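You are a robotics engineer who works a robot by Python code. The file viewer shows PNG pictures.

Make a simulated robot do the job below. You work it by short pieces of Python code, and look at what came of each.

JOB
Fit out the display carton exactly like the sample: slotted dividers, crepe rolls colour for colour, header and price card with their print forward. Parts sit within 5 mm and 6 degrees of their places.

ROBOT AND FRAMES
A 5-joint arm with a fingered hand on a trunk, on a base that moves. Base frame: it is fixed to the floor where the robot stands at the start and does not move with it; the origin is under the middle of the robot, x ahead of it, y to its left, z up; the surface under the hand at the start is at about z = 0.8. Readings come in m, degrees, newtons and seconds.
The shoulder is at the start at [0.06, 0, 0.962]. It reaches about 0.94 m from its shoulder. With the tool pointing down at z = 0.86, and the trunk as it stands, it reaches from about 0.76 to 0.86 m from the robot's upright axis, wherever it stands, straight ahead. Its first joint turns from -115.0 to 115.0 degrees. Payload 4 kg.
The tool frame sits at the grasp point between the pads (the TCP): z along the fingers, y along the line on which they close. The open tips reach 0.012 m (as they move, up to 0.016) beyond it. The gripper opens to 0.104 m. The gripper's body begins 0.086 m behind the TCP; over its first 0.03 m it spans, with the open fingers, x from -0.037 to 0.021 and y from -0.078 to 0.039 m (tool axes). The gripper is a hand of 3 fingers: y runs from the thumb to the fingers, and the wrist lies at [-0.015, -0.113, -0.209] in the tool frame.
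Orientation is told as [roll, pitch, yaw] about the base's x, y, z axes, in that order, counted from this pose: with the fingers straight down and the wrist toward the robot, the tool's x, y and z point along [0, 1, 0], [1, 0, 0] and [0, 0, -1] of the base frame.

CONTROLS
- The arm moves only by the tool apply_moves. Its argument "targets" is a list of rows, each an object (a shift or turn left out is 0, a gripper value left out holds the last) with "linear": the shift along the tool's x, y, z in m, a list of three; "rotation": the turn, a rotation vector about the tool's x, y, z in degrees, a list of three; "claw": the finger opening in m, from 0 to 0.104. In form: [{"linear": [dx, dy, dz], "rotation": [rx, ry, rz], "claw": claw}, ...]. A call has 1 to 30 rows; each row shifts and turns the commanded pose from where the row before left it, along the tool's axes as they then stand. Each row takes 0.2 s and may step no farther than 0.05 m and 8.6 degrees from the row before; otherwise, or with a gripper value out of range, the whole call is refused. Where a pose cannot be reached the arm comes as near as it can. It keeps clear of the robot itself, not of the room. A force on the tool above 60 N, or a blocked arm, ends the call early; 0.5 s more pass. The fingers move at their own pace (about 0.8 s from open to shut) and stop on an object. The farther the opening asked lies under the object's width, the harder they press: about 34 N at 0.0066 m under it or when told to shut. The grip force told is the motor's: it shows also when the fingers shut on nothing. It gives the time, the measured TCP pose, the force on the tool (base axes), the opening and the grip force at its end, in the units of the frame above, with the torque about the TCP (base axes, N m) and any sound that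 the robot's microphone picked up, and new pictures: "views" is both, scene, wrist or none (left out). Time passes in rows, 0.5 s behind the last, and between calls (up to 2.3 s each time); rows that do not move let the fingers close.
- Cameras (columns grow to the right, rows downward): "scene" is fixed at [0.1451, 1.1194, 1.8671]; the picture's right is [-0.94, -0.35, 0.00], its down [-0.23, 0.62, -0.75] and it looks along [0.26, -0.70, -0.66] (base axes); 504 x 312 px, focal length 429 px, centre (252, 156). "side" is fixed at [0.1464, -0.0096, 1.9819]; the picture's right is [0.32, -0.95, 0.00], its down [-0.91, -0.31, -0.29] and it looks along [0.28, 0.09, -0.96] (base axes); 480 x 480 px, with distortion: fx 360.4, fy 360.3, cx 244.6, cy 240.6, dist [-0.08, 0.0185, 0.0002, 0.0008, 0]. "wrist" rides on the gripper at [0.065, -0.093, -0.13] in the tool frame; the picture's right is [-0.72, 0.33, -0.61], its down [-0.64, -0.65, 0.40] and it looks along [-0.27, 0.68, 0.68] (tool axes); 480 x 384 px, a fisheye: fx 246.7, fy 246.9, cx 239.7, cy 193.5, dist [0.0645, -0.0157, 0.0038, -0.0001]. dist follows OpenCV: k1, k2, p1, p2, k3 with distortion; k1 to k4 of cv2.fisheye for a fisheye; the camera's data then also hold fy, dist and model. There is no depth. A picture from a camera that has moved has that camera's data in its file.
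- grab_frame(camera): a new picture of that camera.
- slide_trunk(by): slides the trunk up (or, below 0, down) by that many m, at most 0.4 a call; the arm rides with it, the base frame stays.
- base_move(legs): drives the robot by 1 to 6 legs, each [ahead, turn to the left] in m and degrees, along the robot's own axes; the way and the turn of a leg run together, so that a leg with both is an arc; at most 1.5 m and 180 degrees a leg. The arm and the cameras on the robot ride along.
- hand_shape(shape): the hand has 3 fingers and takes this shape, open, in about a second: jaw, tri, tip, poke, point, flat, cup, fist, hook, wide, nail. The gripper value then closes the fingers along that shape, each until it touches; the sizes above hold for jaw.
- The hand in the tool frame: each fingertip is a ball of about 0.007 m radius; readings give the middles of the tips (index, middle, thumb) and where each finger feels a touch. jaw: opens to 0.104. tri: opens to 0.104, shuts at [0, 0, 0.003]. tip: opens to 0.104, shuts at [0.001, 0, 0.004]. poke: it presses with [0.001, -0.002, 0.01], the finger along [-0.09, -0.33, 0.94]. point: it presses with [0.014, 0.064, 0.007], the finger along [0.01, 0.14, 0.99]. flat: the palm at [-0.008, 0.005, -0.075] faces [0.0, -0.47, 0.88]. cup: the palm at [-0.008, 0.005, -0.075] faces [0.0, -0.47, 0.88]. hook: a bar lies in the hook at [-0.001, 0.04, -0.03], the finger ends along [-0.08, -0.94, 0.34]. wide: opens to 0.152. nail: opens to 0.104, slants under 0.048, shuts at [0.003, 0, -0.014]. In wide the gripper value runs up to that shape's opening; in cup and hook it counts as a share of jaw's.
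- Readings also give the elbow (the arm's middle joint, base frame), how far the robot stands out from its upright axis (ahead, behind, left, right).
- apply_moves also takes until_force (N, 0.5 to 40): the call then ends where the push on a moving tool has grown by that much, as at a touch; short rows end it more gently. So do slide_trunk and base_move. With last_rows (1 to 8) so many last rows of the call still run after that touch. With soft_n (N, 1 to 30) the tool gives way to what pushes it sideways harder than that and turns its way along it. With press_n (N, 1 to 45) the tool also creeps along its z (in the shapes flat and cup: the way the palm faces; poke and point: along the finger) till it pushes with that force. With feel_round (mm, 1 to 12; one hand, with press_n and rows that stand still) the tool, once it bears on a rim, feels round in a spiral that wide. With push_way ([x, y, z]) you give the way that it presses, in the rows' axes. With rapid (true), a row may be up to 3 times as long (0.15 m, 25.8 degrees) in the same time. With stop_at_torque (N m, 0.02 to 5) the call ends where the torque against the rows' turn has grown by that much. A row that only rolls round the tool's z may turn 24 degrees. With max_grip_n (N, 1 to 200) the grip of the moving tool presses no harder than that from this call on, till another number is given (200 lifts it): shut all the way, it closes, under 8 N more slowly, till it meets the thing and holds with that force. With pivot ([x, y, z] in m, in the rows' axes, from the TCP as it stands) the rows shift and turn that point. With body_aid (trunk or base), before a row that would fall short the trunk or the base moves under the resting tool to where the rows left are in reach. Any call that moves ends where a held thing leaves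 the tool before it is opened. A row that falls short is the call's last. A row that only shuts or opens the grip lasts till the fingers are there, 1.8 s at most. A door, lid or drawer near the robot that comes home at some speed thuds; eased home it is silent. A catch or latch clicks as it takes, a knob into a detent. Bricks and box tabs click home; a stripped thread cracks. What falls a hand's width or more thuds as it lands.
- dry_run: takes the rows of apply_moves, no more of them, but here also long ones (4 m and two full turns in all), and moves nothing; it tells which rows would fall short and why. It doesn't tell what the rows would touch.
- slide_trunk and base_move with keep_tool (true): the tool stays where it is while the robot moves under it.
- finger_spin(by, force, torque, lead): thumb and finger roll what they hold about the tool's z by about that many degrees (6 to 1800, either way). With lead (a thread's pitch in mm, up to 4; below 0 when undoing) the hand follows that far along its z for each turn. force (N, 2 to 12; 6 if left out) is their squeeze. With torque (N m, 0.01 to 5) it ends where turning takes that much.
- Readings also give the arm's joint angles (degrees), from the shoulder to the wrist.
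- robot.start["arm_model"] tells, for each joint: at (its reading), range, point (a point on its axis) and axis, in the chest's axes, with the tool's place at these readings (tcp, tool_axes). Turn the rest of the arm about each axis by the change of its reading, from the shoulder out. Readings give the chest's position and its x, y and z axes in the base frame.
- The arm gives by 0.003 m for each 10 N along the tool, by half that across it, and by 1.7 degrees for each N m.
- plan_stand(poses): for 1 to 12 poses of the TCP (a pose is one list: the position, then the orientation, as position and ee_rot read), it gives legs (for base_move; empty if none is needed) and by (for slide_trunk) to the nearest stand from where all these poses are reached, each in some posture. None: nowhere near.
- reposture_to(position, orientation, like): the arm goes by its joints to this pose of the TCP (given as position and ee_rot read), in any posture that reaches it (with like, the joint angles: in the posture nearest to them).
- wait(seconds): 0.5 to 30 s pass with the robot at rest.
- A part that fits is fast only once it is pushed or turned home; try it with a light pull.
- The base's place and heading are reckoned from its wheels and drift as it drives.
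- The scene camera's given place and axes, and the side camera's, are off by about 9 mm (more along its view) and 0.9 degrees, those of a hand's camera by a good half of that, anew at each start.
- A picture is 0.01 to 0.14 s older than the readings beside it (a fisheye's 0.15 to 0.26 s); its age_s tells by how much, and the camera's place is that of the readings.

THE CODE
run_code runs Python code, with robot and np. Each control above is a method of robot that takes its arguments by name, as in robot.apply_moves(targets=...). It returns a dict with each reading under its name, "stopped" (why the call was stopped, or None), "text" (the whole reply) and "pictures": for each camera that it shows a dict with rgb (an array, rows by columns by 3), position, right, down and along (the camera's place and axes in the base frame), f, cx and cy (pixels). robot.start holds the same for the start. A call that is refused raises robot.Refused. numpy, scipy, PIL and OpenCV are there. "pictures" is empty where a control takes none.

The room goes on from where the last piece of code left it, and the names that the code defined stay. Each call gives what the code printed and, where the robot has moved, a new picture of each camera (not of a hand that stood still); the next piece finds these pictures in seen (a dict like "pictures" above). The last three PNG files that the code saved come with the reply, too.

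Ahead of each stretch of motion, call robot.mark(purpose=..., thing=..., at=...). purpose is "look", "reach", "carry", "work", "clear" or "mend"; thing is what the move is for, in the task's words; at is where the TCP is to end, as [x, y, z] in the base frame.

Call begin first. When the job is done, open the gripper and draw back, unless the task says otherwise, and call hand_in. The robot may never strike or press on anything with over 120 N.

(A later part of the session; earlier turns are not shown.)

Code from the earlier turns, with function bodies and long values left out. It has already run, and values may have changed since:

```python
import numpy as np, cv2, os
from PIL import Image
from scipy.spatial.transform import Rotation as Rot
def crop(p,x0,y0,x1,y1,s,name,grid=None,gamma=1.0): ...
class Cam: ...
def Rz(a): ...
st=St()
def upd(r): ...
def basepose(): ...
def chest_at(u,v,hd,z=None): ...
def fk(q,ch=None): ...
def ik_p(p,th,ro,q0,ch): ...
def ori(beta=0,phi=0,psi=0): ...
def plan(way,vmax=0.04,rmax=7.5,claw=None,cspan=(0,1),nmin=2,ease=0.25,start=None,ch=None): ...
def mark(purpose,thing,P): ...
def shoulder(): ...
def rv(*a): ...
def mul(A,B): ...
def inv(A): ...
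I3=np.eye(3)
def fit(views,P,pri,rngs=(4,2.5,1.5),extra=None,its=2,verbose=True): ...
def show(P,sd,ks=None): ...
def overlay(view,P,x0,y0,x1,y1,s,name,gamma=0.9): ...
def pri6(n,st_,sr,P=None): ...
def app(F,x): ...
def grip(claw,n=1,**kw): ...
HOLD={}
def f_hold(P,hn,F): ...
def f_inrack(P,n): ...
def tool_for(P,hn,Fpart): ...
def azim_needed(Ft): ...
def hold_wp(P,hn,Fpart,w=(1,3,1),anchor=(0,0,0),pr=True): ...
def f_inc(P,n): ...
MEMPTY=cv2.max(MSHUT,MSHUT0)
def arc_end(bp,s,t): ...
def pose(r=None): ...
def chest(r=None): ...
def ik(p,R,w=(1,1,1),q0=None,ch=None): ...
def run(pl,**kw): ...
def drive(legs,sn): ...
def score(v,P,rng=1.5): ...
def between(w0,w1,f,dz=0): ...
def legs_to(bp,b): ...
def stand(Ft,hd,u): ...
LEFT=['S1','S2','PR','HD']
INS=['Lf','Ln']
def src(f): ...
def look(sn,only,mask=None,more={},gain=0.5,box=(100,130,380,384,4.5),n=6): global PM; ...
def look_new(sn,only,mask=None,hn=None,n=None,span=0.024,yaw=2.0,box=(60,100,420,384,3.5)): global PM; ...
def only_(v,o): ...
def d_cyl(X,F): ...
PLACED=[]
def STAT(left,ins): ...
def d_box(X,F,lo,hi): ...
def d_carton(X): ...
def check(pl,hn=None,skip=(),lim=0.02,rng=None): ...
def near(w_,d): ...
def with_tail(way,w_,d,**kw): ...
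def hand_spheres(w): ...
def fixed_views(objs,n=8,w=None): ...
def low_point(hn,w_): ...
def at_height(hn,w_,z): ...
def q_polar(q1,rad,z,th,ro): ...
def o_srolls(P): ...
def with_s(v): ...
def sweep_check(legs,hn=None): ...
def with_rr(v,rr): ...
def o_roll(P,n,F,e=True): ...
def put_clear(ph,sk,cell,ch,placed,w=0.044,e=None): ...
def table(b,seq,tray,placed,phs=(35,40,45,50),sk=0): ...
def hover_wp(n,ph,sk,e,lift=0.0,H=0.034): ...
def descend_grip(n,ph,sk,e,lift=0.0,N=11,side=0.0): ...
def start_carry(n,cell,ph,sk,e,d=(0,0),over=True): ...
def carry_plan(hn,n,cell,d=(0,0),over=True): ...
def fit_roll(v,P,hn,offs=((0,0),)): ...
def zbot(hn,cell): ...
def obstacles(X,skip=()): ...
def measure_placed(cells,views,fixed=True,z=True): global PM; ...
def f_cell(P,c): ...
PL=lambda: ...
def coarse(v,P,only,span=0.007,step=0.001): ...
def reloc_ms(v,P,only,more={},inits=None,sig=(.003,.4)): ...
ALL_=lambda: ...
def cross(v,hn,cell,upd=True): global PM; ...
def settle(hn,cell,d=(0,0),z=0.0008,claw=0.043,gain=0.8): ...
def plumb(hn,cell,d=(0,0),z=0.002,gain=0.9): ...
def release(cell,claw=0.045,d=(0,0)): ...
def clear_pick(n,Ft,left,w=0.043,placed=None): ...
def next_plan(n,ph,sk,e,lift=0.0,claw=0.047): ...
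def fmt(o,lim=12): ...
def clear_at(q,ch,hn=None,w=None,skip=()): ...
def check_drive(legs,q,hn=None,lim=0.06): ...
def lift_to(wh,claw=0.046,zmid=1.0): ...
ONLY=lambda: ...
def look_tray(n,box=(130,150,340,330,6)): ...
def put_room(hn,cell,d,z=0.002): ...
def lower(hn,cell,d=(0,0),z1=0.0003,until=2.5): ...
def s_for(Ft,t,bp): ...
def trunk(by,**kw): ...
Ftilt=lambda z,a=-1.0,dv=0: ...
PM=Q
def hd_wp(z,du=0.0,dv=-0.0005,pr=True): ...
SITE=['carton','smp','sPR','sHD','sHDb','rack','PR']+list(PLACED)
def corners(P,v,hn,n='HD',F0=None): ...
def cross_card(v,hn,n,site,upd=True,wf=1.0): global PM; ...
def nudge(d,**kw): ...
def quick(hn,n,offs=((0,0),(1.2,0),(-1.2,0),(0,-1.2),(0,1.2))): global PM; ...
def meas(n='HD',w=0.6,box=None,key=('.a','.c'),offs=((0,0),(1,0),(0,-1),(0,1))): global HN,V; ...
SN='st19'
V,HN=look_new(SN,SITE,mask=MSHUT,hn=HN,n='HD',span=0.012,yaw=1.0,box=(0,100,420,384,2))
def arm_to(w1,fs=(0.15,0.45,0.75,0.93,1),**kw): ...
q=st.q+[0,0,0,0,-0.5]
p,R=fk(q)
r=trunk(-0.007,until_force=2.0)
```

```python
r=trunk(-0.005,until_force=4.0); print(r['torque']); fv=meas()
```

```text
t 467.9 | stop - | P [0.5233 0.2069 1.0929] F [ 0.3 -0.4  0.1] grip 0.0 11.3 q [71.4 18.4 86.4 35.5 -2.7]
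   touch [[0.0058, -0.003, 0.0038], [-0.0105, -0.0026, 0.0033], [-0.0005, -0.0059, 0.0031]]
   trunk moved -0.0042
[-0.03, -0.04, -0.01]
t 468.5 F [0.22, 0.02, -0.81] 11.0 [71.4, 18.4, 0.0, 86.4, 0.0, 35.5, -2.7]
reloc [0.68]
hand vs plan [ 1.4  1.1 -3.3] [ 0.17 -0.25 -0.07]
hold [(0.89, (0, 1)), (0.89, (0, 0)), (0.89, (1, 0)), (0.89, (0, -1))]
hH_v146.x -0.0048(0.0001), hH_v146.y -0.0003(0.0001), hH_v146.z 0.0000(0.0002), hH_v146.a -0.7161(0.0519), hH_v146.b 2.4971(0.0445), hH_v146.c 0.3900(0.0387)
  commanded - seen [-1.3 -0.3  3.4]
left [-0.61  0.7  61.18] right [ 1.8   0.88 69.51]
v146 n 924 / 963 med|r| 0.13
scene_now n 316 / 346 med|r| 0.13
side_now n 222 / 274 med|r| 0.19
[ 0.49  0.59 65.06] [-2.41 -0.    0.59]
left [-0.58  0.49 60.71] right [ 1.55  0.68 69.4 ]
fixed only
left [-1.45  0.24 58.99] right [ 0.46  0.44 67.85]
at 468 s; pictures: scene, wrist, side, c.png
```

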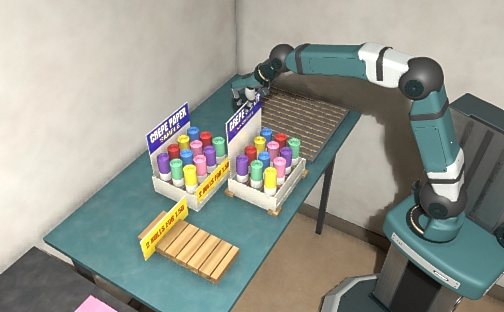

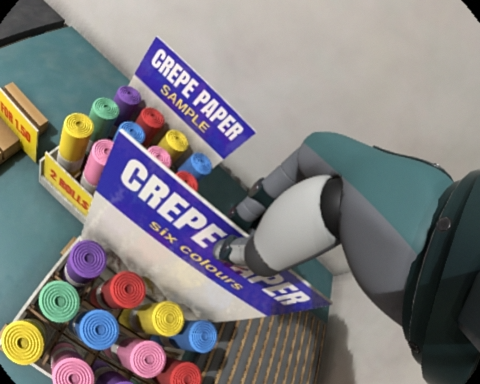

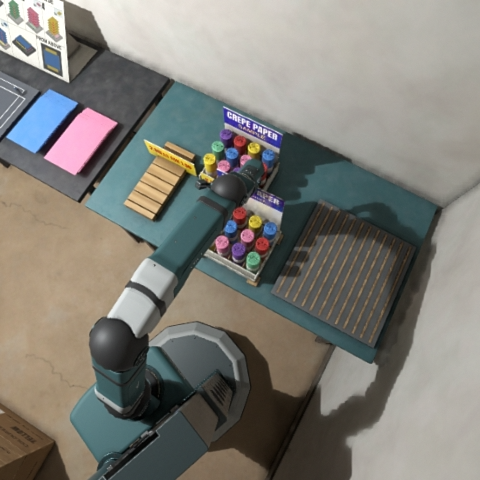

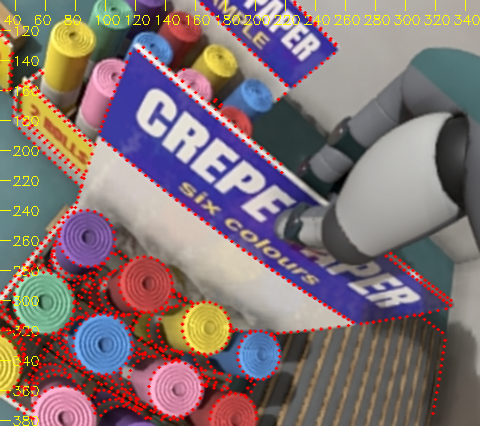

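```python
r=trunk(-0.057,until_force=4.0); print(r['torque']); fv=meas(box=(30,100,350,384,3))
```

```text
t 472.7 | stop - | P [0.524  0.2061 1.0377] F [-0.  -0.4  0.3] grip 0.0 11.4 q [71.4 18.4 86.5 35.5 -2.7]
   touch [[0.0066, -0.0033, 0.0032], [-0.0112, -0.0037, 0.0033], [-0.0001, -0.0059, 0.0032]]
   trunk moved -0.0572
[0.0, -0.03, -0.01]
t 473.3 F [0.06, -0.7, 0.9] 11.1 [71.4, 18.4, 0.0, 86.5, 0.0, 35.5, -2.7]
reloc [0.72]
hand vs plan [ 0.6  0.1 -3.3] [ 0.07 -0.37 -0.18]
hold [(0.92, (0, 0)), (0.91, (1, 0)), (0.91, (0, 1)), (0.91, (0, -1))]
hH_v147.x -0.0045(0.0001), hH_v147.y 0.0005(0.0001), hH_v147.z -0.0000(0.0002), hH_v147.a -1.3545(0.0749), hH_v147.b 2.5080(0.0555), hH_v147.c 0.2750(0.0538)
  commanded - seen [-0.6 -0.6  3.3]
left [-0.44 -1.55  2.91] right [ 1.32 -1.26 13.72]
v147 n 902 / 942 med|r| 0.11
scene_now n 279 / 322 med|r| 0.14
side_now n 203 / 251 med|r| 0.18
[ 0.37 -1.58  8.25] [-3.07 -0.09  0.44]
left [-0.41 -1.74  2.71] right [ 1.15 -1.43 13.79]
fixed only
left [ 1.3  -2.74  2.68] right [ 1.79 -2.38 14.83]
at 473 s; pictures: scene, wrist, side, c.png
```

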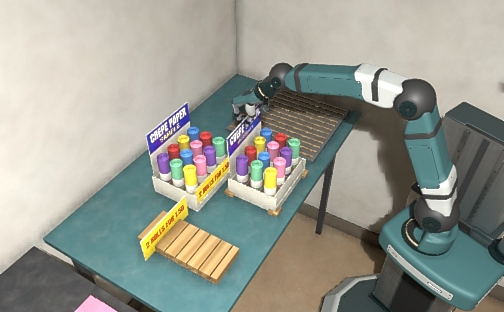

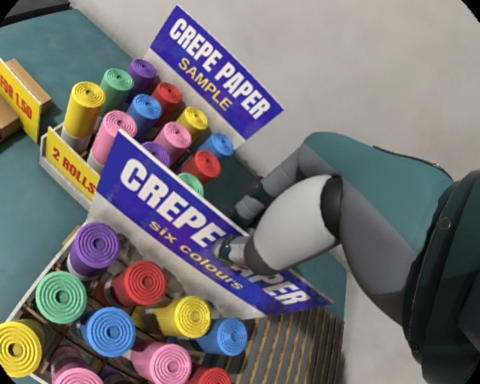

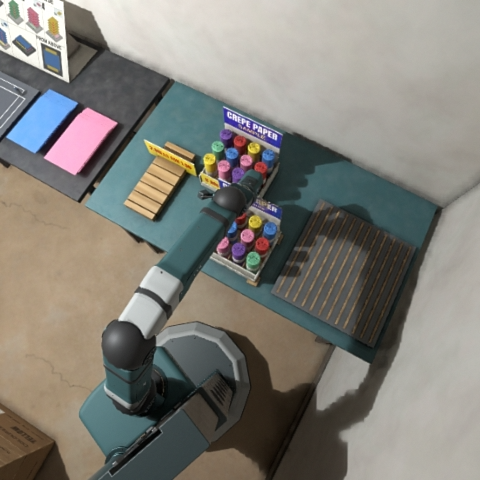

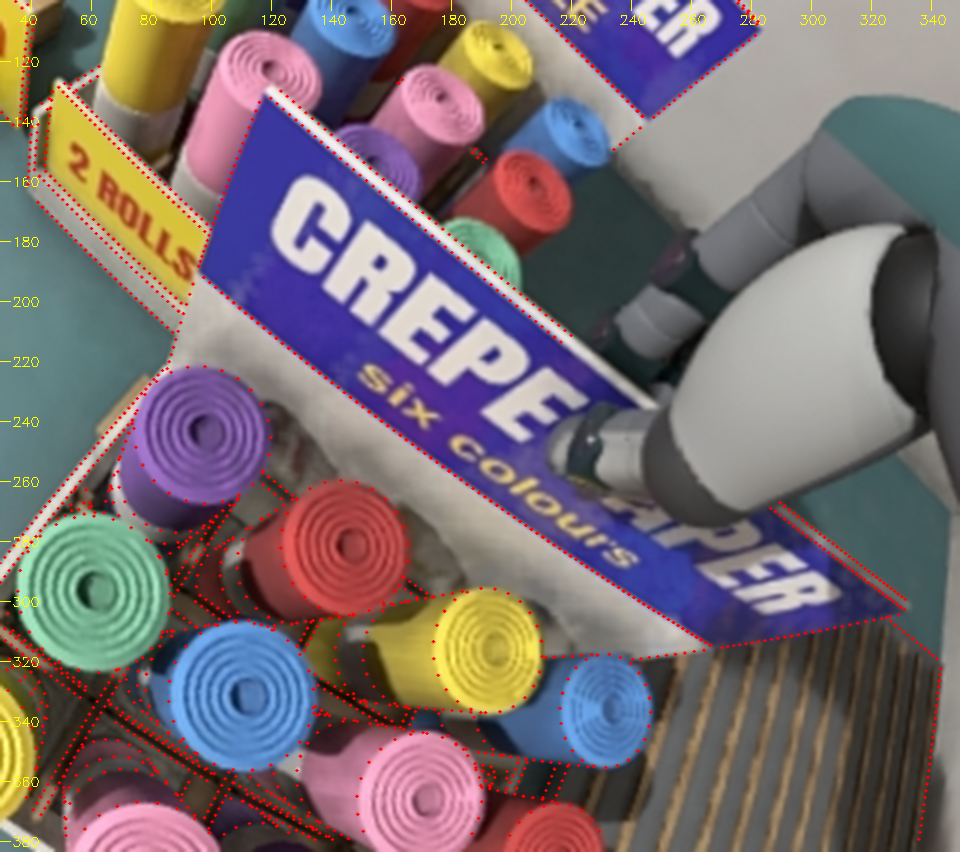

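```python
mark('clear','header',pose()[0]+[0,0,0.04]); r=grip(0.02); r=upd(robot.wait(seconds=0.5)); INS.append('HD')
for k in('.x','.y','.z','.a','.b','.c'): PM['inHD'+k]=0.0
V=look(SN,SITE,mask=MEMPTY,box=None,gain=1.0)
def fit_in(n,views,offs=((0,0),(-1.5,0),(0,1),(0,-1),(-3,0))):
    global PM
    nm=[n,n+'b']; vs=[only_(v,nm) for v in views]+[only_(v,nm) for v in fixed_views(STAT(list(LEFT),list(INS)))]; best=[]
    for a_,b_ in offs:
        Q=dict(PM); Q['in'+n+'.a']+=a_; Q['in'+n+'.b']+=b_; Q['in'+n+'.z']+=abs(a_)*0.0018
        Q,sd=fit(vs,Q,pri6('in'+n,[.001,.003,.004],[2,2,1],Q),rngs=(4,2,1.5),verbose=False); best.append((score(vs[0],Q),Q,sd))
    best.sort(key=lambda b:-b[0]); print([round(b[0],2) for b in best]); PM=best[0][1]; show(PM,best[0][2])
fit_in('HD',[V]); overlay(V,PM,30,100,350,384,3,'c.png')
```

```text
t 474.6 | stop - | P [0.5231 0.2066 1.0361] F [ 0.   0.4 -0.8] grip 0.0192 0.0 q [71.4 18.4 86.5 35.5 -2.7]
   mean force [0.44, -0.3, 0.18]
   tips [[0.0064, 0.0181, 0.004], [-0.0108, 0.0171, 0.0041], [-0.0002, -0.0182, 0.0034]]
reloc [0.72]
hand vs plan [ 0.7  0.9 -3.5] [ 0.14 -0.25 -0.12]
  commanded - seen [0. 0. 0.]
[0.9, 0.9, 0.72, 0.57, 0.18]
inHD.x 0.0001(0.0001), inHD.y -0.0002(0.0003), inHD.z -0.0004(0.0002), inHD.a -0.2694(0.0880), inHD.b -0.2346(0.0687), inHD.c -0.0682(0.0628)
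at 475 s; pictures: scene, wrist, side, c.png
```

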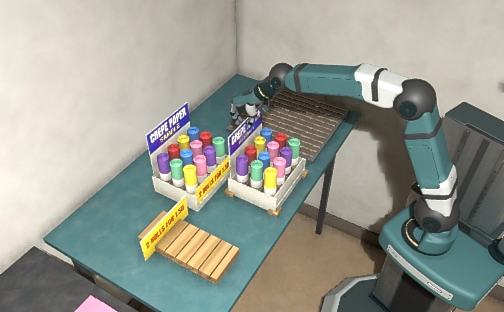

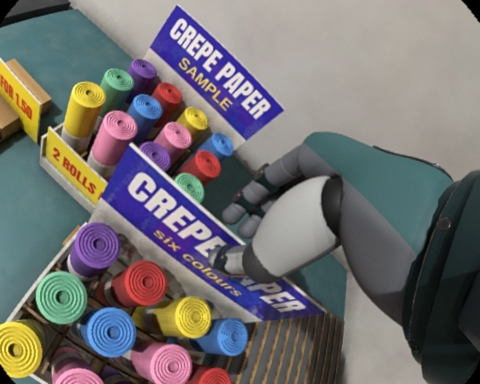

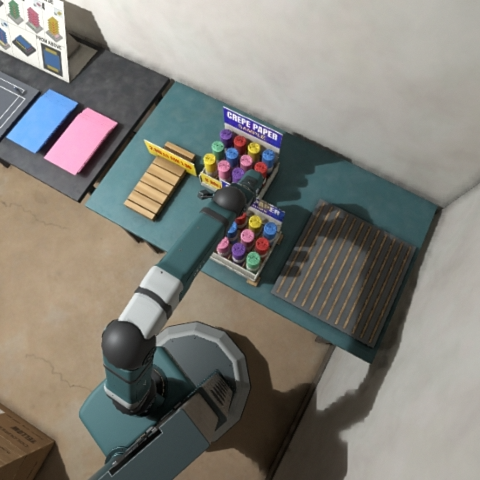

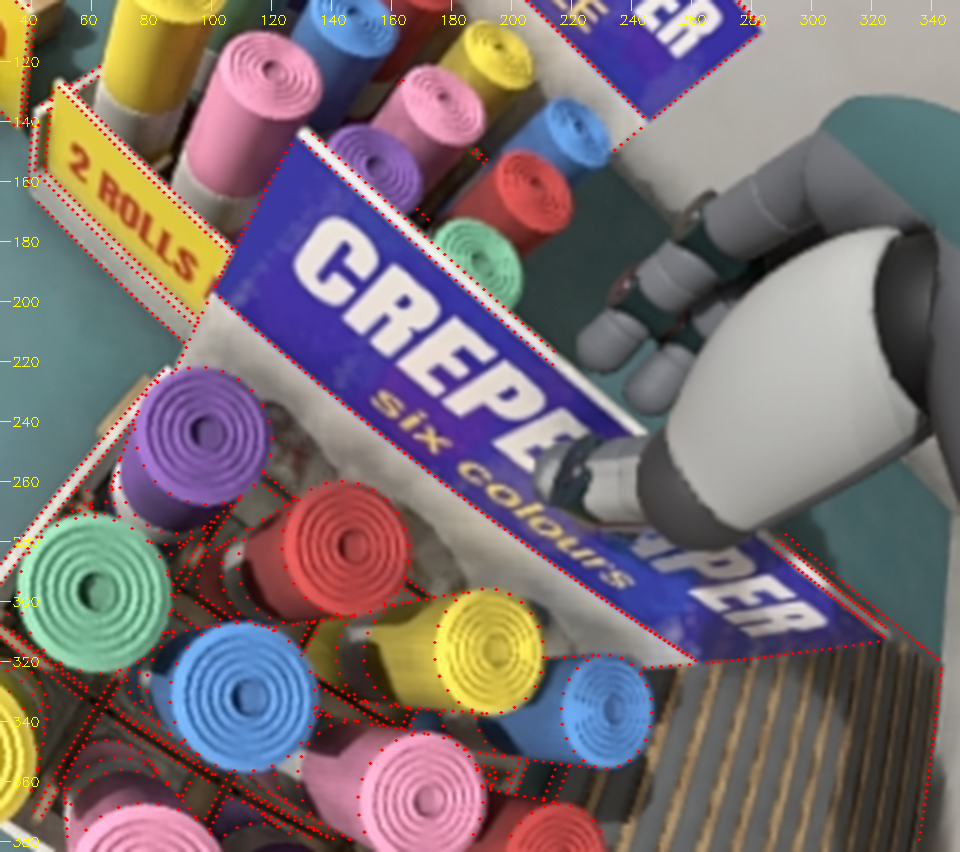

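```python
print([m for m in dir(Cam) if not m.startswith('__')])
fv=fixed_views(STAT(list(LEFT),list(INS)))
Image.fromarray(crop(np.clip(fv[1]['img'],0,255).astype(np.uint8),0,0,240,480,2.6,None,20,0.7)).save('a.png')
Image.fromarray(crop(np.clip(V['img'],0,255).astype(np.uint8),0,0,240,200,4,None,20,0.8)).save('b.png')
print(chest()[0],basepose())
```

```text
['adj', 'copy', 'onz', 'proj', 'ray']
[-0.1146  0.1557  0.9839] [-0.1146  0.1557 69.7383]
at 475 s; pictures: a.png, b.png
```

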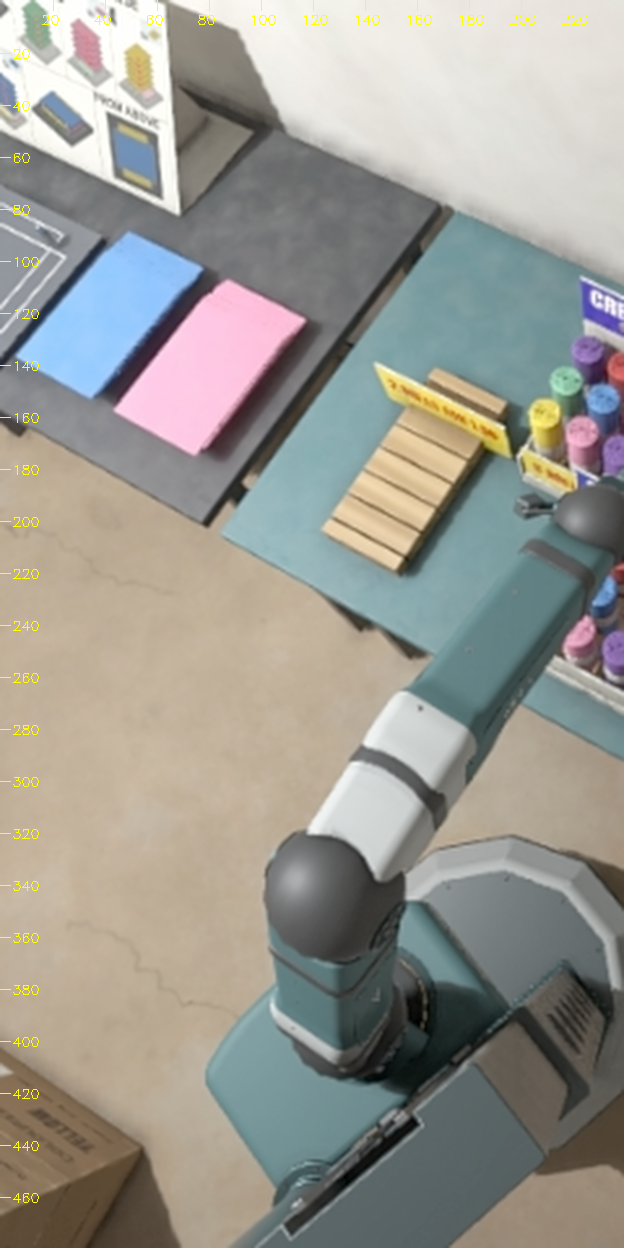

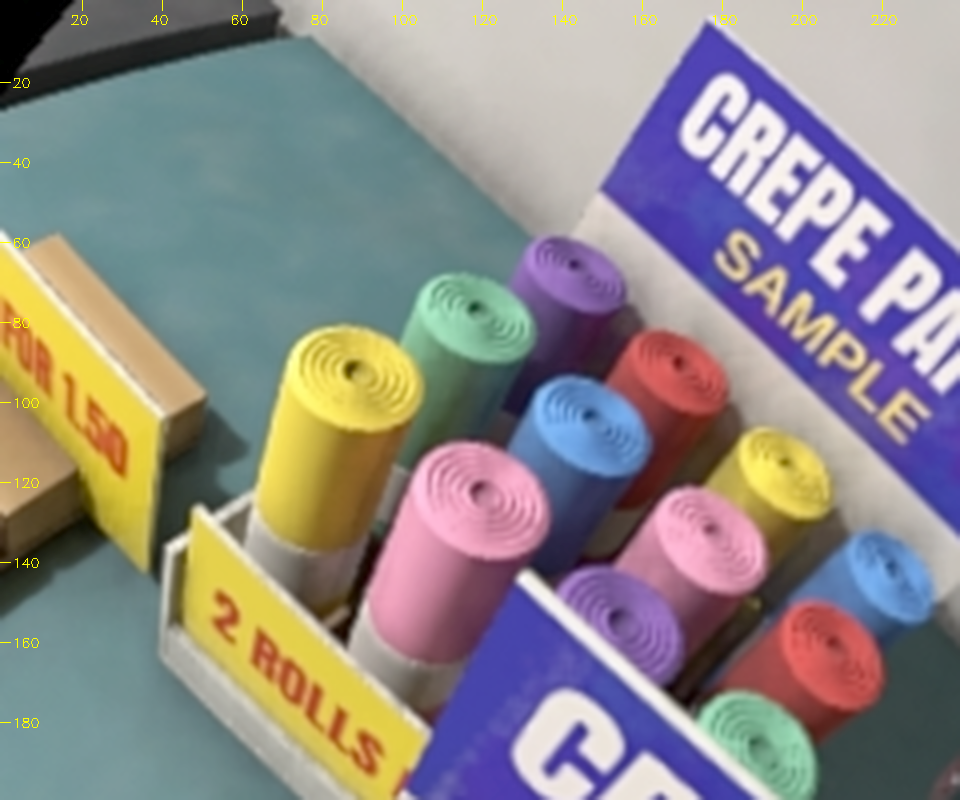

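```python
cs,cd=fv[0]['cam'](PM),fv[1]['cam'](PM)
Image.fromarray(crop(np.clip(fv[0]['img'],0,255).astype(np.uint8),0,220,160,312,7,None,10,0.7)).save('a.png')
def tri(pairs):
    A=np.zeros((3,3)); b=np.zeros(3)
    for c,uv in pairs: d=c.ray(uv)[0]; M=np.eye(3)-np.outer(d,d); A+=M; b+=M@c.c
    X=np.linalg.solve(A,b); return np.round(X,3),[np.round(c.proj(X)[0]-uv,1) for c,uv in pairs]
print('dark back right',tri([(cs,(30,247)),(cd,(168,79))]))
print('pink corner',tri([(cs,(88,296)),(cd,(117,122))]))
for nm_,uv in(('dark front right',(78,201)),('sign foot right',(69,82)),('sign foot left',(0,53)),('pink',(43,157)),('pink',(76,174)),('pink',(87,107)),('blue',(6,138)),('blue',(49,88))):
    print(nm_,[np.round(cd.onz(uv,z),3) for z in(0.82,0.85)])
for uv in((53,440),(0,403),(32,480),(68,480)):
    print('box',uv,[np.round(cd.onz(uv,z),3) for z in(0,0.2,0.4)])
print('floor seen to',cd.onz((0,180),0),cd.onz((0,300),0),cd.onz((0,400),0)); print(cs.c,cd.c)
```

```text
dark back right (array([0.917, 0.8  , 0.792]), [array([1.8, 1.1]), array([ 0.2, -1.5])])
pink corner (array([0.626, 0.836, 0.826]), [array([0.3, 0.2]), array([ 0. , -0.3])])
dark front right [array([[0.291, 0.772, 0.82 ]]), array([[0.287, 0.752, 0.85 ]])]
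sign foot right [array([[0.691, 1.129, 0.82 ]]), array([[0.677, 1.1  , 0.85 ]])]
sign foot left [array([[0.674, 1.5  , 0.82 ]]), array([[0.66 , 1.462, 0.85 ]])]
pink [array([[0.369, 1.   , 0.82 ]]), array([[0.363, 0.975, 0.85 ]])]
pink [array([[0.373, 0.844, 0.82 ]]), array([[0.367, 0.822, 0.85 ]])]
pink [array([[0.628, 0.987, 0.82 ]]), array([[0.615, 0.962, 0.85 ]])]
blue [array([[0.364, 1.186, 0.82 ]]), array([[0.359, 1.156, 0.85 ]])]
blue [array([[0.629, 1.184, 0.82 ]]), array([[0.616, 1.154, 0.85 ]])]
box (53, 440) [array([[-0.736,  0.638,  0.   ]]), array([[-0.649,  0.576,  0.2  ]]), array([[-0.561,  0.514,  0.4  ]])]
box (0, 403) [array([[-0.739,  0.992,  0.   ]]), array([[-0.651,  0.894,  0.2  ]]), array([[-0.563,  0.796,  0.4  ]])]
box (32, 480) [array([[-0.945,  0.622,  0.   ]]), array([[-0.836,  0.562,  0.2  ]]), array([[-0.727,  0.501,  0.4  ]])]
box (68, 480) [array([[-0.849,  0.464,  0.   ]]), array([[-0.75 ,  0.419,  0.2  ]]), array([[-0.651,  0.374,  0.4  ]])]
floor seen to [[0.271 1.835 0.   ]] [[-0.3102  1.3381  0.    ]] [[-0.7275  1.0013  0.    ]]
[-0.0567  1.1326  1.8727] [0.1366 0.02   1.9861]
at 475 s; pictures: a.png
```

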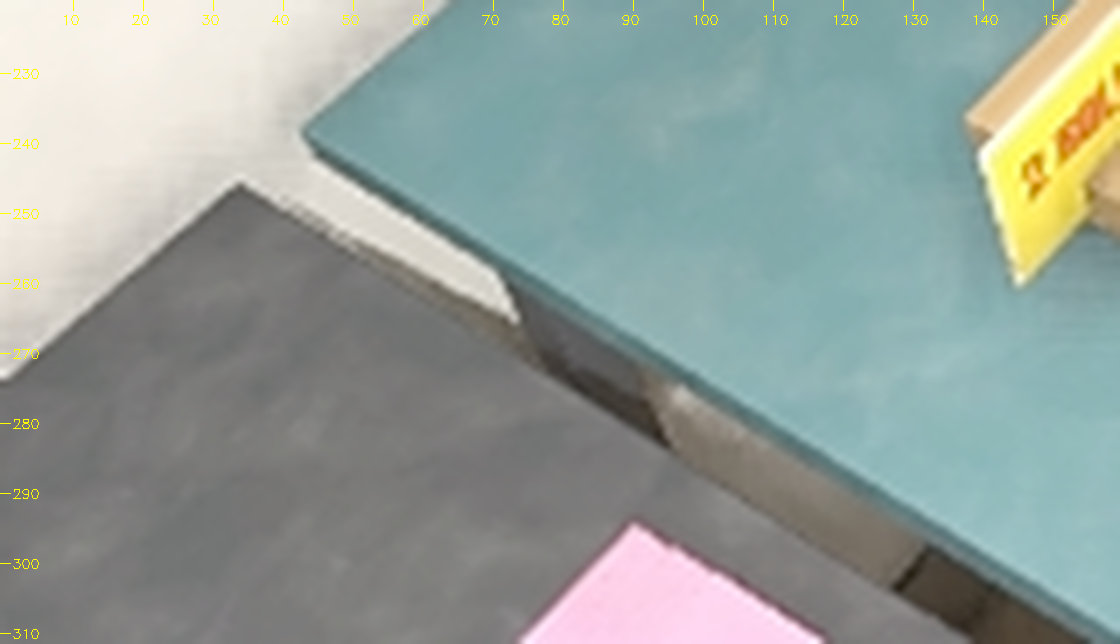

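```python
def price_hold(phi,ev=0.0035,ez=0.015):
    Rtool_=ori(0,-phi,0)
    if Rtool_[1,2]>0: Rtool_=ori(0,phi,0)
    return Rtool_.T,np.array([0,PM['hw']/2-ev,PM['ph']-ez])
def set_hold(hn,phi,x=-0.004,bt=2.5,ct=0.0,**kw):
    HOLD[hn]=price_hold(phi,**kw); R=HOLD[hn][0]
    rv_=R.T@np.array([bt,0,-ct])   # turn about the tool's x and z, in the part's axes
    for k,v_ in zip(('.x','.y','.z','.a','.b','.c'),(x,0,0,*rv_)): PM[hn+k]=float(v_)
print(np.round(price_hold(75)[0].T,3))
Fpr=lambda z,lam=0,du=0,dv=0,yaw=0,a=0:mul(f_inc(PM,'PR'),(Rz(yaw)@rv(a,-lam,0),np.array([du,dv,z])))
for phi in(65,70,75,80):
    set_hold('hP',phi); out=[]
    for z,lam,w,sh in((0.035,3.5,-0.010,0),(0.010,3.5,-0.010,0),(0.010,3.5,0.007,0),(0.010,3.5,0.007,-0.003),(0.010,5,0.007,-0.003)):
        Ft=tool_for(PM,'hP',Fpr(z,lam,du=0.0005)); nm,X,r_=hand_spheres(w); X=X@Ft[0].T+Ft[1]+[sh,0,0]
        dd=d_cyl(X,f_cell(PM,'F4'))-r_; dc=d_carton(X)-r_; out.append((round(dd.min()*1e3,1),str(nm[dd.argmin()])[0],round(dc.min()*1e3,1)))
    Fk=tool_for(PM,'hP',f_inrack(PM,'PR')); nm,X,r_=hand_spheres(0.02); X=X@Fk[0].T+Fk[1]
    print(phi,out,'az put',round(azim_needed(Ft)[0],1),'az pick',round(azim_needed(Fk)[0],1),'low',round((X[:,2]-r_).min(),3),np.round(app(Fk,[0.065,-0.093,-0.13]),3))
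```

```text
[[ 0.     1.     0.   ]
 [ 0.259  0.    -0.966]
 [-0.966  0.    -0.259]]
65 [(np.float64(-3.0), 'm', np.float64(28.5)), (np.float64(-3.0), 'm', np.float64(3.5)), (np.float64(-7.7), 'm', np.float64(4.1)), (np.float64(-6.0), 'm', np.float64(4.1)), (np.float64(-4.8), 'm', np.float64(4.4))] az put -46.5 az pick -47.6 low 0.856 [0.489 0.8   0.869]
70 [(np.float64(-2.2), 'm', np.float64(28.5)), (np.float64(-2.2), 'm', np.float64(3.5)), (np.float64(-6.9), 'm', np.float64(4.2)), (np.float64(-5.1), 'm', np.float64(4.2)), (np.float64(-3.9), 'm', np.float64(4.5))] az put -47.8 az pick -48.6 low 0.843 [0.489 0.799 0.857]
75 [(np.float64(-1.4), 'm', np.float64(28.7)), (np.float64(-1.4), 'm', np.float64(3.7)), (np.float64(-6.1), 'm', np.float64(4.3)), (np.float64(-4.2), 'm', np.float64(4.3)), (np.float64(-3.0), 'm', np.float64(4.6))] az put -48.8 az pick -49.4 low 0.831 [0.489 0.797 0.845]
80 [(np.float64(-0.6), 'm', np.float64(28.9)), (np.float64(-0.6), 'm', np.float64(3.9)), (np.float64(-5.2), 'm', np.float64(4.5)), (np.float64(-3.5), 'm', np.float64(4.5)), (np.float64(-2.1), 'm', np.float64(4.8))] az put -49.6 az pick -50.0 low 0.818 [0.489 0.794 0.833]
at 475 s; pictures: none, as the robot has not moved
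```

```python
set_hold('hP',78,ev=0.003,ez=0.015)
for z,lam,w,sh in((0.035,4.5,-0.010,0),(0.011,4.5,-0.010,0),(0.011,4.5,0.005,0),(0.011,4.5,0.005,-0.003)):
    Ft=tool_for(PM,'hP',Fpr(z,lam,du=0.0005,dv=0.001)); nm,X,r_=hand_spheres(w); X=X@Ft[0].T+Ft[1]+[sh,0,0]
    dd=d_cyl(X,f_cell(PM,'F4'))-r_; dc=d_carton(X)-r_; print(round(dd.min()*1e3,1),nm[dd.argmin()],round(dc.min()*1e3,1))
FputP=tool_for(PM,'hP',Fpr(0.011,4.5,yaw=1.0)); Q=dict(PM); Q['hP.x']=-0.002; FpickP=tool_for(Q,'hP',f_inrack(PM,'PR'))
print(np.round(FpickP[1],4),np.round(FputP[1],4))
bP=stand(FpickP,60,0.03); bQ=stand(FputP,60,-0.15)
bp=basepose(); legs=legs_to(bp,bP); print(np.round(legs,3)); print(np.round(legs_to(bP,bQ),3))
b=bp
for s_,t_ in legs:
    for f in np.linspace(0,1,6)[1:]:
        bb=arc_end(b,s_*f,t_*f); print(np.round(bb,3),'legs',round(min(np.hypot(0.355-bb[0],0.667-bb[1]),np.hypot(0.37-bb[0],0.82-bb[1]))-0.326,3))
    b=arc_end(b,s_,t_)
```

```text
1.2 middle 28.9
1.2 middle 4.9
-2.9 middle 5.5
-1.1 middle 5.5
[0.5856 0.6592 0.8759] [0.3451 0.2954 0.8854]
stand [ 0.03    1.2801 60.    ] az -49.8 q [109.7988  61.5594  64.8771 -27.5157 -81.9313] leg gap 0.368
stand [-0.15    0.8138 60.    ] az -48.3 q [108.3335  44.804   99.3371 -47.831  -78.8371] leg gap 0.2
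[[  0.577  30.714]
 [  0.577 -40.452]]
[[ -0.251  17.784]
 [ -0.251 -17.784]]
[-0.081  0.266 75.881] legs 0.266
[-0.058  0.379 82.024] legs 0.178
[-0.049  0.494 88.167] legs 0.113
[-0.051  0.609 94.309] legs 0.084
[ -0.066   0.723 100.452] legs 0.099
[-0.079  0.838 92.362] legs 0.123
[-0.075  0.953 84.271] legs 0.139
[-0.056  1.067 76.181] legs 0.166
[-0.02   1.176 68.09 ] legs 0.203
[ 0.03  1.28 60.  ] legs 0.246
at 475 s; pictures: none, as the robot has not moved
```

```python
_obs2=obstacles
def obstacles(X,skip=()):
    o=_obs2(X,skip); I0=(I3,np.zeros(3))
    o['table2']=d_box(X,I0,[0.29,0.775,0.75],[0.92,2.0,0.80]); o['paper']=d_box(X,I0,[0.36,0.83,0.8],[0.635,1.2,0.83]); o['sign']=d_box(X,I0,[0.66,1.1,0.8],[0.92,1.6,1.25]); o['bwall']=0.93-X[:,0]; return o
chP=chest_at(*bP); qP=ik(FpickP[1],FpickP[0],ch=chP)[0]
sh=shoulder(); az=np.radians(basepose()[2]-95); pT=np.r_[sh[:2]+0.68*np.array([np.cos(az),np.sin(az)]),1.15]
qT=ik_p(pT,qP[1:4].sum()+12,qP[4]+12,np.array([93,10,95,0,-70.]),chest())[0]; print(np.round(qT,1),np.round(pT,3),'after',np.round(fk(qT,chP)[0],3))
w_=(pose()[0],st.q); pre=[near(w_,[0,0,z]) for z in(0.004,0.014,0.03)]; up=near(w_,[0,-0.002,0.06]); wT_=(pT,qT)
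poses,claws,J=plan([up,near(between(up,wT_,0.45),[0,0,0.02]),wT_],vmax=0.04,rmax=7.5,claw=0.028,start=(pre[-1][0],fk(pre[-1][1])[1]))
pl=([(p,fk(q)[1]) for p,q in pre]+poses,[st.claw]*3+claws,[q for p,q in pre]+J); check(pl,rng=(3,0),lim=0.08); check_drive(legs,qT,lim=0.15)
```

```text
[ 92.6  13.5  90.1   7.3 -69.9] [ 0.521 -0.078  1.15 ] after [0.617 0.942 1.149]
  rows 16 q min [ 71.  12.  77.   7. -70.] max [92.6 18.2 90.1 45.5 -2.7] {'inHD': (21.0, 'thumb', 3)}
drive ends [ 0.03  1.28 60.  ] {'inHD': (110, 'thumb'), 'sHD': (133, 'index'), 'sign': (80, 'body')}
at 475 s; pictures: none, as the robot has not moved
```

```python
mark('reach','price card',FpickP[1]); r=run(pl)
legs=legs_to(basepose(),bP-[0.004,0.006,0]); SN='st20'; r=drive(legs,SN); print(r['stopped'])
V,_=look_new(SN,['rack','PR','carton','smp','sPR','sHD','sHDb','HD','HDb']+list(PLACED),mask=MEMPTY,span=0.045,yaw=3.0,box=(0,0,420,384,2.8))
_=measure_placed(PLACED,[],z=False,fixed=True)
```

```text
t 478.8 | stop - | P [ 0.5195 -0.08    1.1515] F [-0.2 -0.  -0.5] grip 0.0256 0.0 q [ 92.7  13.2  90.4   7.1 -69.7]
   err mm [-1.6 -1.8  1.5] deg [ 0.18 -0.16 -0.21] rows 16
t 485.0 | stop - | P [0.6016 0.946  1.1507] F [-0.6 -0.   0.4] grip 0.0256 0.0 q [ 92.7  13.3  90.4   7.1 -69.6]
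planned [ 0.026   1.2741 60.    ] by wheels [ 0.0141  1.2811 60.2642]
None
search [[4.7352, 0.0075, 0.0, 0.0], [4.7251, 0.0075, -0.0045, 0.0], [4.7179, 0.0075, -0.0015, 0.0]] median 2.86
v149 n 232 / 278 med|r| 0.17
st20.x 0.1194(0.0006), st20.y 0.0120(0.0015), st20.c -4.1470(0.1052), v149.z -0.0003(0.0015), v149.a 0.0096(0.1197), v149.b -0.1041(0.0662)
score 0.58
  commanded - seen [0. 0. 0.]
base [ 0.0257  1.2842 60.0636]
scene_now n 468 / 507 med|r| 0.25
side_now n 508 / 589 med|r| 0.22
{'B1': [1.4, 0.4], 'M1': [-1.7, -1.4], 'B2': [-3.2, -2.3], 'F1': [0.8, 0.5], 'B3': [-0.7, 0.1], 'B4': [-0.3, -1.0], 'M2': [-0.4, -3.0], 'M3': [-0.2, 3.3], 'F2': [3.0, -0.7], 'F3': [-1.8, 1.0], 'M4': [-0.7, -2.9], 'F4': [-0.7, 3.7]} rfz 0.41
at 485 s; pictures: scene, wrist, side, c.png
```

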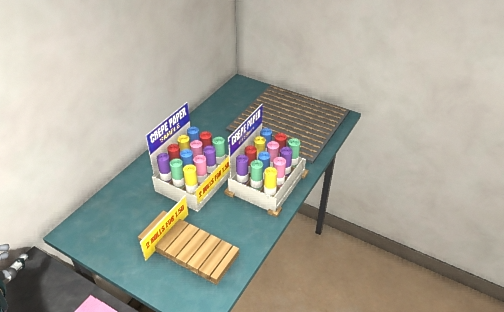

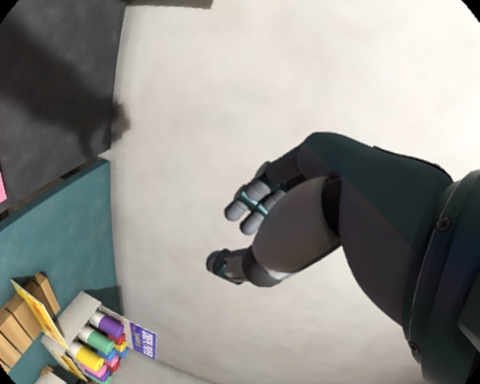

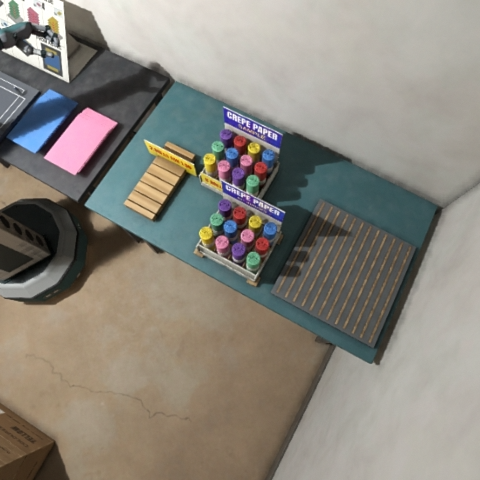

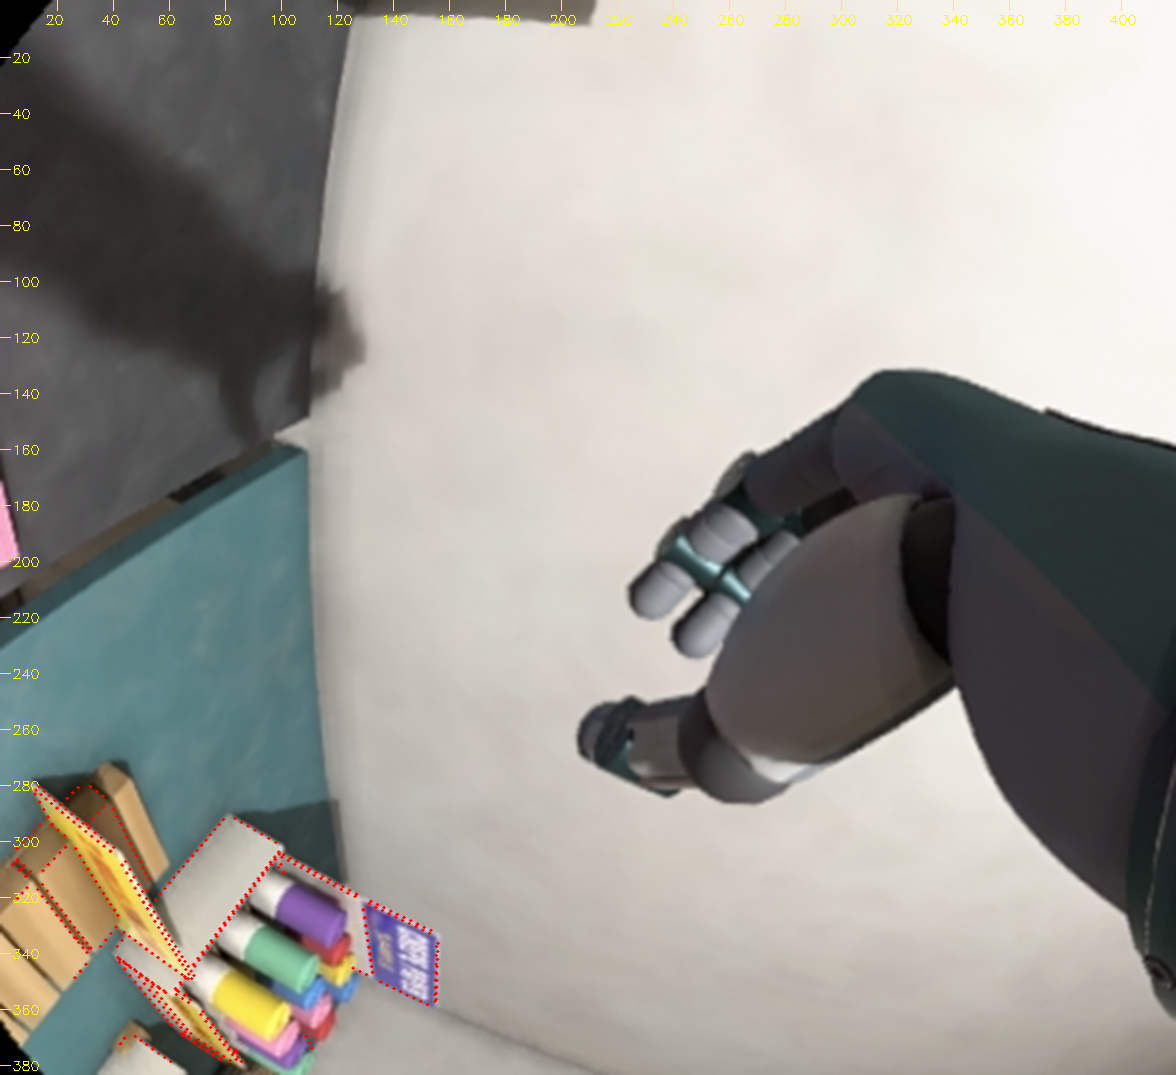

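```python
HN='hP'; PM['hP.x']=-0.002
wg=hold_wp(PM,HN,f_inrack(PM,'PR'),w=(3,3,0.3),anchor=HOLD[HN][1]); w_=(pose()[0],st.q); wh=near(wg,[0,0.002,0.042])
pl=with_tail([near(between(w_,wh,0.6),[0,0,0.03]),near(wh,[0,0.012,0.025])],wh,[0,0,0.007],vmax=0.04,rmax=6); c_=check(pl,lim=0.08)
if c_>0.015:
    r=run(pl); r=upd(robot.wait(seconds=0.5))
    V=look(SN,['rack','PR','carton','smp','sPR','sHD','sHDb','HD','HDb']+list(PLACED),mask=MEMPTY,more={'rkPR.b':(PM['rkPR.b'],.5),'rkPR.y':(PM['rkPR.y'],.0007),'rkPR.x':(PM['rkPR.x'],.0004)},box=(40,130,360,384,3.8),gain=0.7)
    F=mul(inv(f_inrack(PM,'PR')),V['tool'](PM)); print('tool vs grip point',np.round((F[1]-HOLD[HN][1])*1e3,1),np.round(np.degrees(Rot.from_matrix(F[0]@HOLD[HN][0]).as_rotvec()),1))
```

```text
wp [0.5856 0.6592 0.8759] turn err [ 0.     -0.      0.0309] q [109.8086  62.7048  62.6367 -26.3401 -81.8382] 
  rows 15 q min [ 93.  14.  64. -23. -82.] max [109.7  58.2  90.3   6.4 -69.8] {'PR': (18.7, 'index', 14), 'paper': (43.3, 'cam', 14), 'table2': (65.3, 'cam', 14), 'table': (77.1, 'cam', 14)}
t 488.4 | stop - | P [0.5863 0.6615 0.9192] F [ 0.1 -0.1  0.2] grip 0.0251 0.1 q [109.7  58.1  64.2 -23.5 -81.8]
   err mm [0.7 0.3 1.3] deg [ 0.04 -0.21  0.01] rows 15
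reloc [0.56, 0.56, 0.56, 0.56, 0.44]
rkPR.b -0.2469(0.1063), rkPR.y -0.0013(0.0003), rkPR.x 0.0005(0.0002)
hand vs plan [ 1.2 -4.4 -3. ] [ 0.14  0.16 -0.11]
  commanded - seen [-0.1 -0.2 -0.3]
tool vs grip point [ 2.9 -1.4 39. ] [ 0.1 -0.6  2.4]
at 489 s; pictures: scene, wrist, side, c.png
```

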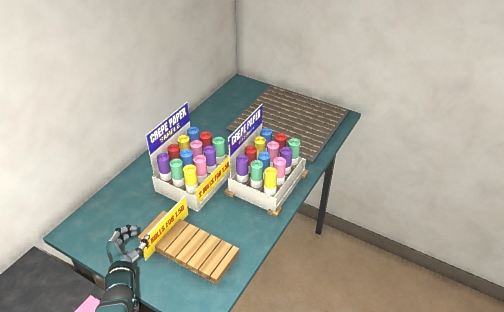

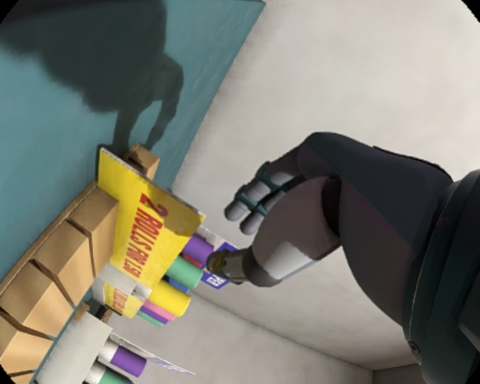

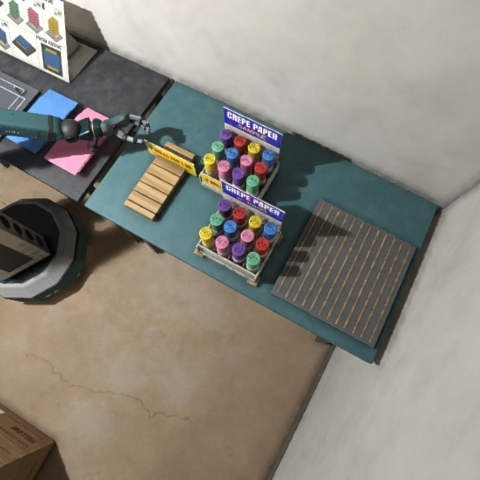

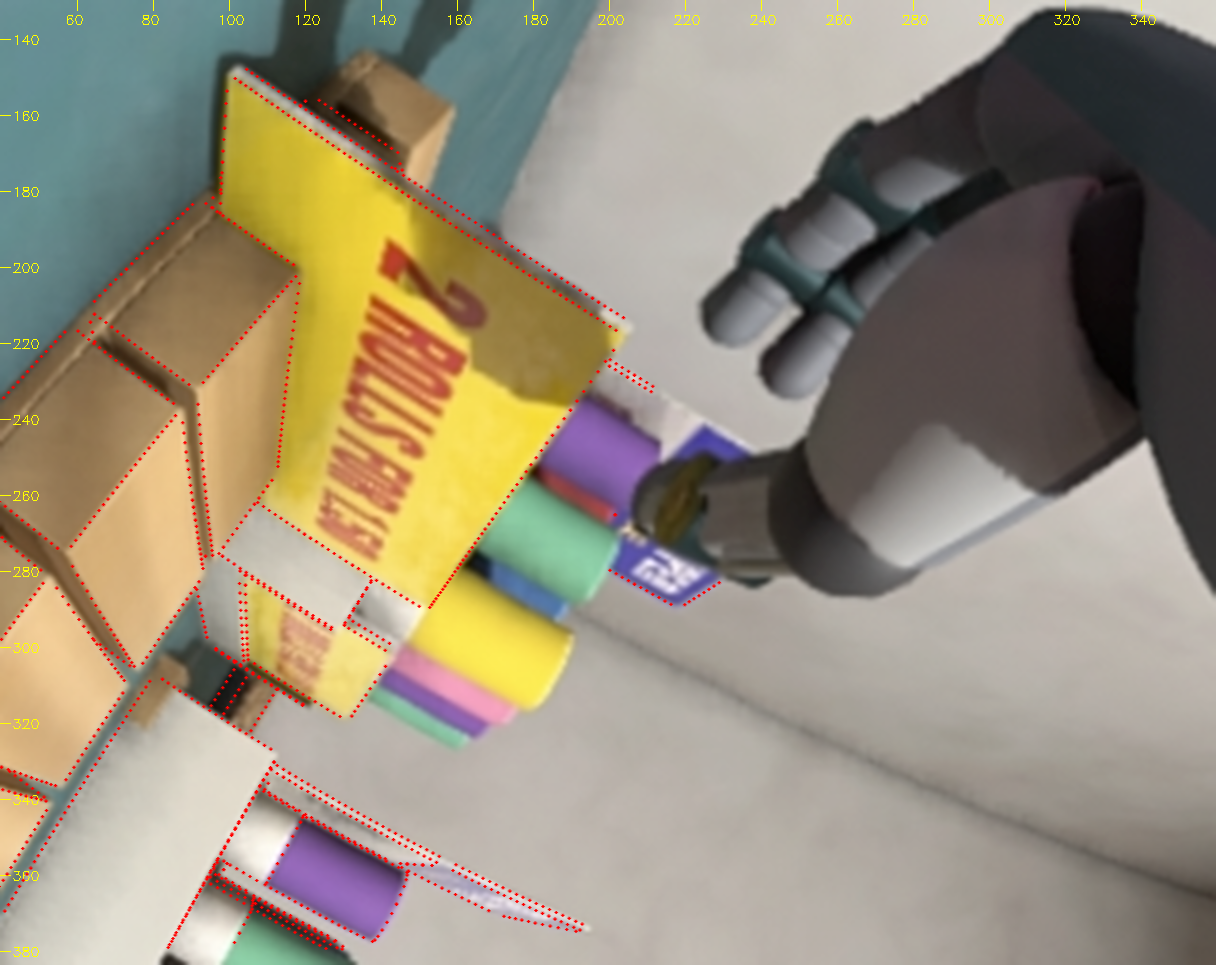

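```python
PM['hP.x']=-0.003
wg=hold_wp(PM,HN,f_inrack(PM,'PR'),w=(3,3,0.3),anchor=HOLD[HN][1]); w_=(pose()[0],st.q)
pl=with_tail([near(wg,[0,0,0.022])],wg,[0,0,0.005],vmax=0.012,rmax=4); check(pl,lim=0.04)
r=run(pl,until_force=3); r=upd(robot.wait(seconds=0.5))
RS=['rack','PR','carton','smp','sPR','sHD','sHDb','HD','HDb']+list(PLACED)
V=look(SN,RS,mask=MEMPTY,more={'rkPR.b':(PM['rkPR.b'],.5),'rkPR.y':(PM['rkPR.y'],.0007),'rkPR.x':(PM['rkPR.x'],.0004)},box=(90,130,320,340,5),gain=0.3)
F=mul(inv(f_inrack(PM,'PR')),V['tool'](PM)); print('tool vs grip point',np.round((F[1]-HOLD[HN][1])*1e3,1),np.round(np.degrees(Rot.from_matrix(F[0]@HOLD[HN][0]).as_rotvec()),1))
for t in([0.006,0,0.0035],[-0.011,0,0.0035],[0,0,0.0025]): X=app(F,t); print('tip from left edge, top',round((PM['hw']/2-X[1])*1e3,1),round((PM['ph']-X[2])*1e3,1))
```

```text
wp [0.5871 0.6584 0.8759] turn err [ 0.0001 -0.0002  0.1168] q [109.5961  61.8686  63.8336 -26.9957 -81.9155] 
  rows 6 q min [110.  59.  64. -27. -82.] max [109.7  61.9  64.4 -24.1 -81.8] {'PR': (8.8, 'thumb', 1), 'paper': (18.6, 'cam', 5), 'table2': (23.7, 'cam', 5)}
t 491.0 | stop - | P [0.5861 0.6585 0.8753] F [ 1.  -0.2  0.3] grip 0.0251 0.1 q [109.6  61.7  64.3 -27.1 -81.8]
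   err mm [-1.   0.2 -0.6] deg [ 0.04 -0.43  0.  ] rows 6
reloc [0.53, 0.52, 0.52, 0.53, 0.35]
rkPR.b -0.1940(0.1710), rkPR.y -0.0012(0.0003), rkPR.x 0.0006(0.0002)
hand vs plan [-1.4  0.4  0.1] [ 0.17 -0.15 -0.09]
  commanded - seen [ 0.9 -0.4  0.3]
tool vs grip point [1.4 0.5 0.1] [ 0.2 -0.7  2.5]
tip from left edge, top 4.7 21.5
tip from left edge, top 8.2 4.8
tip from left edge, top 5.0 15.4
at 492 s; pictures: scene, wrist, side, c.png
```

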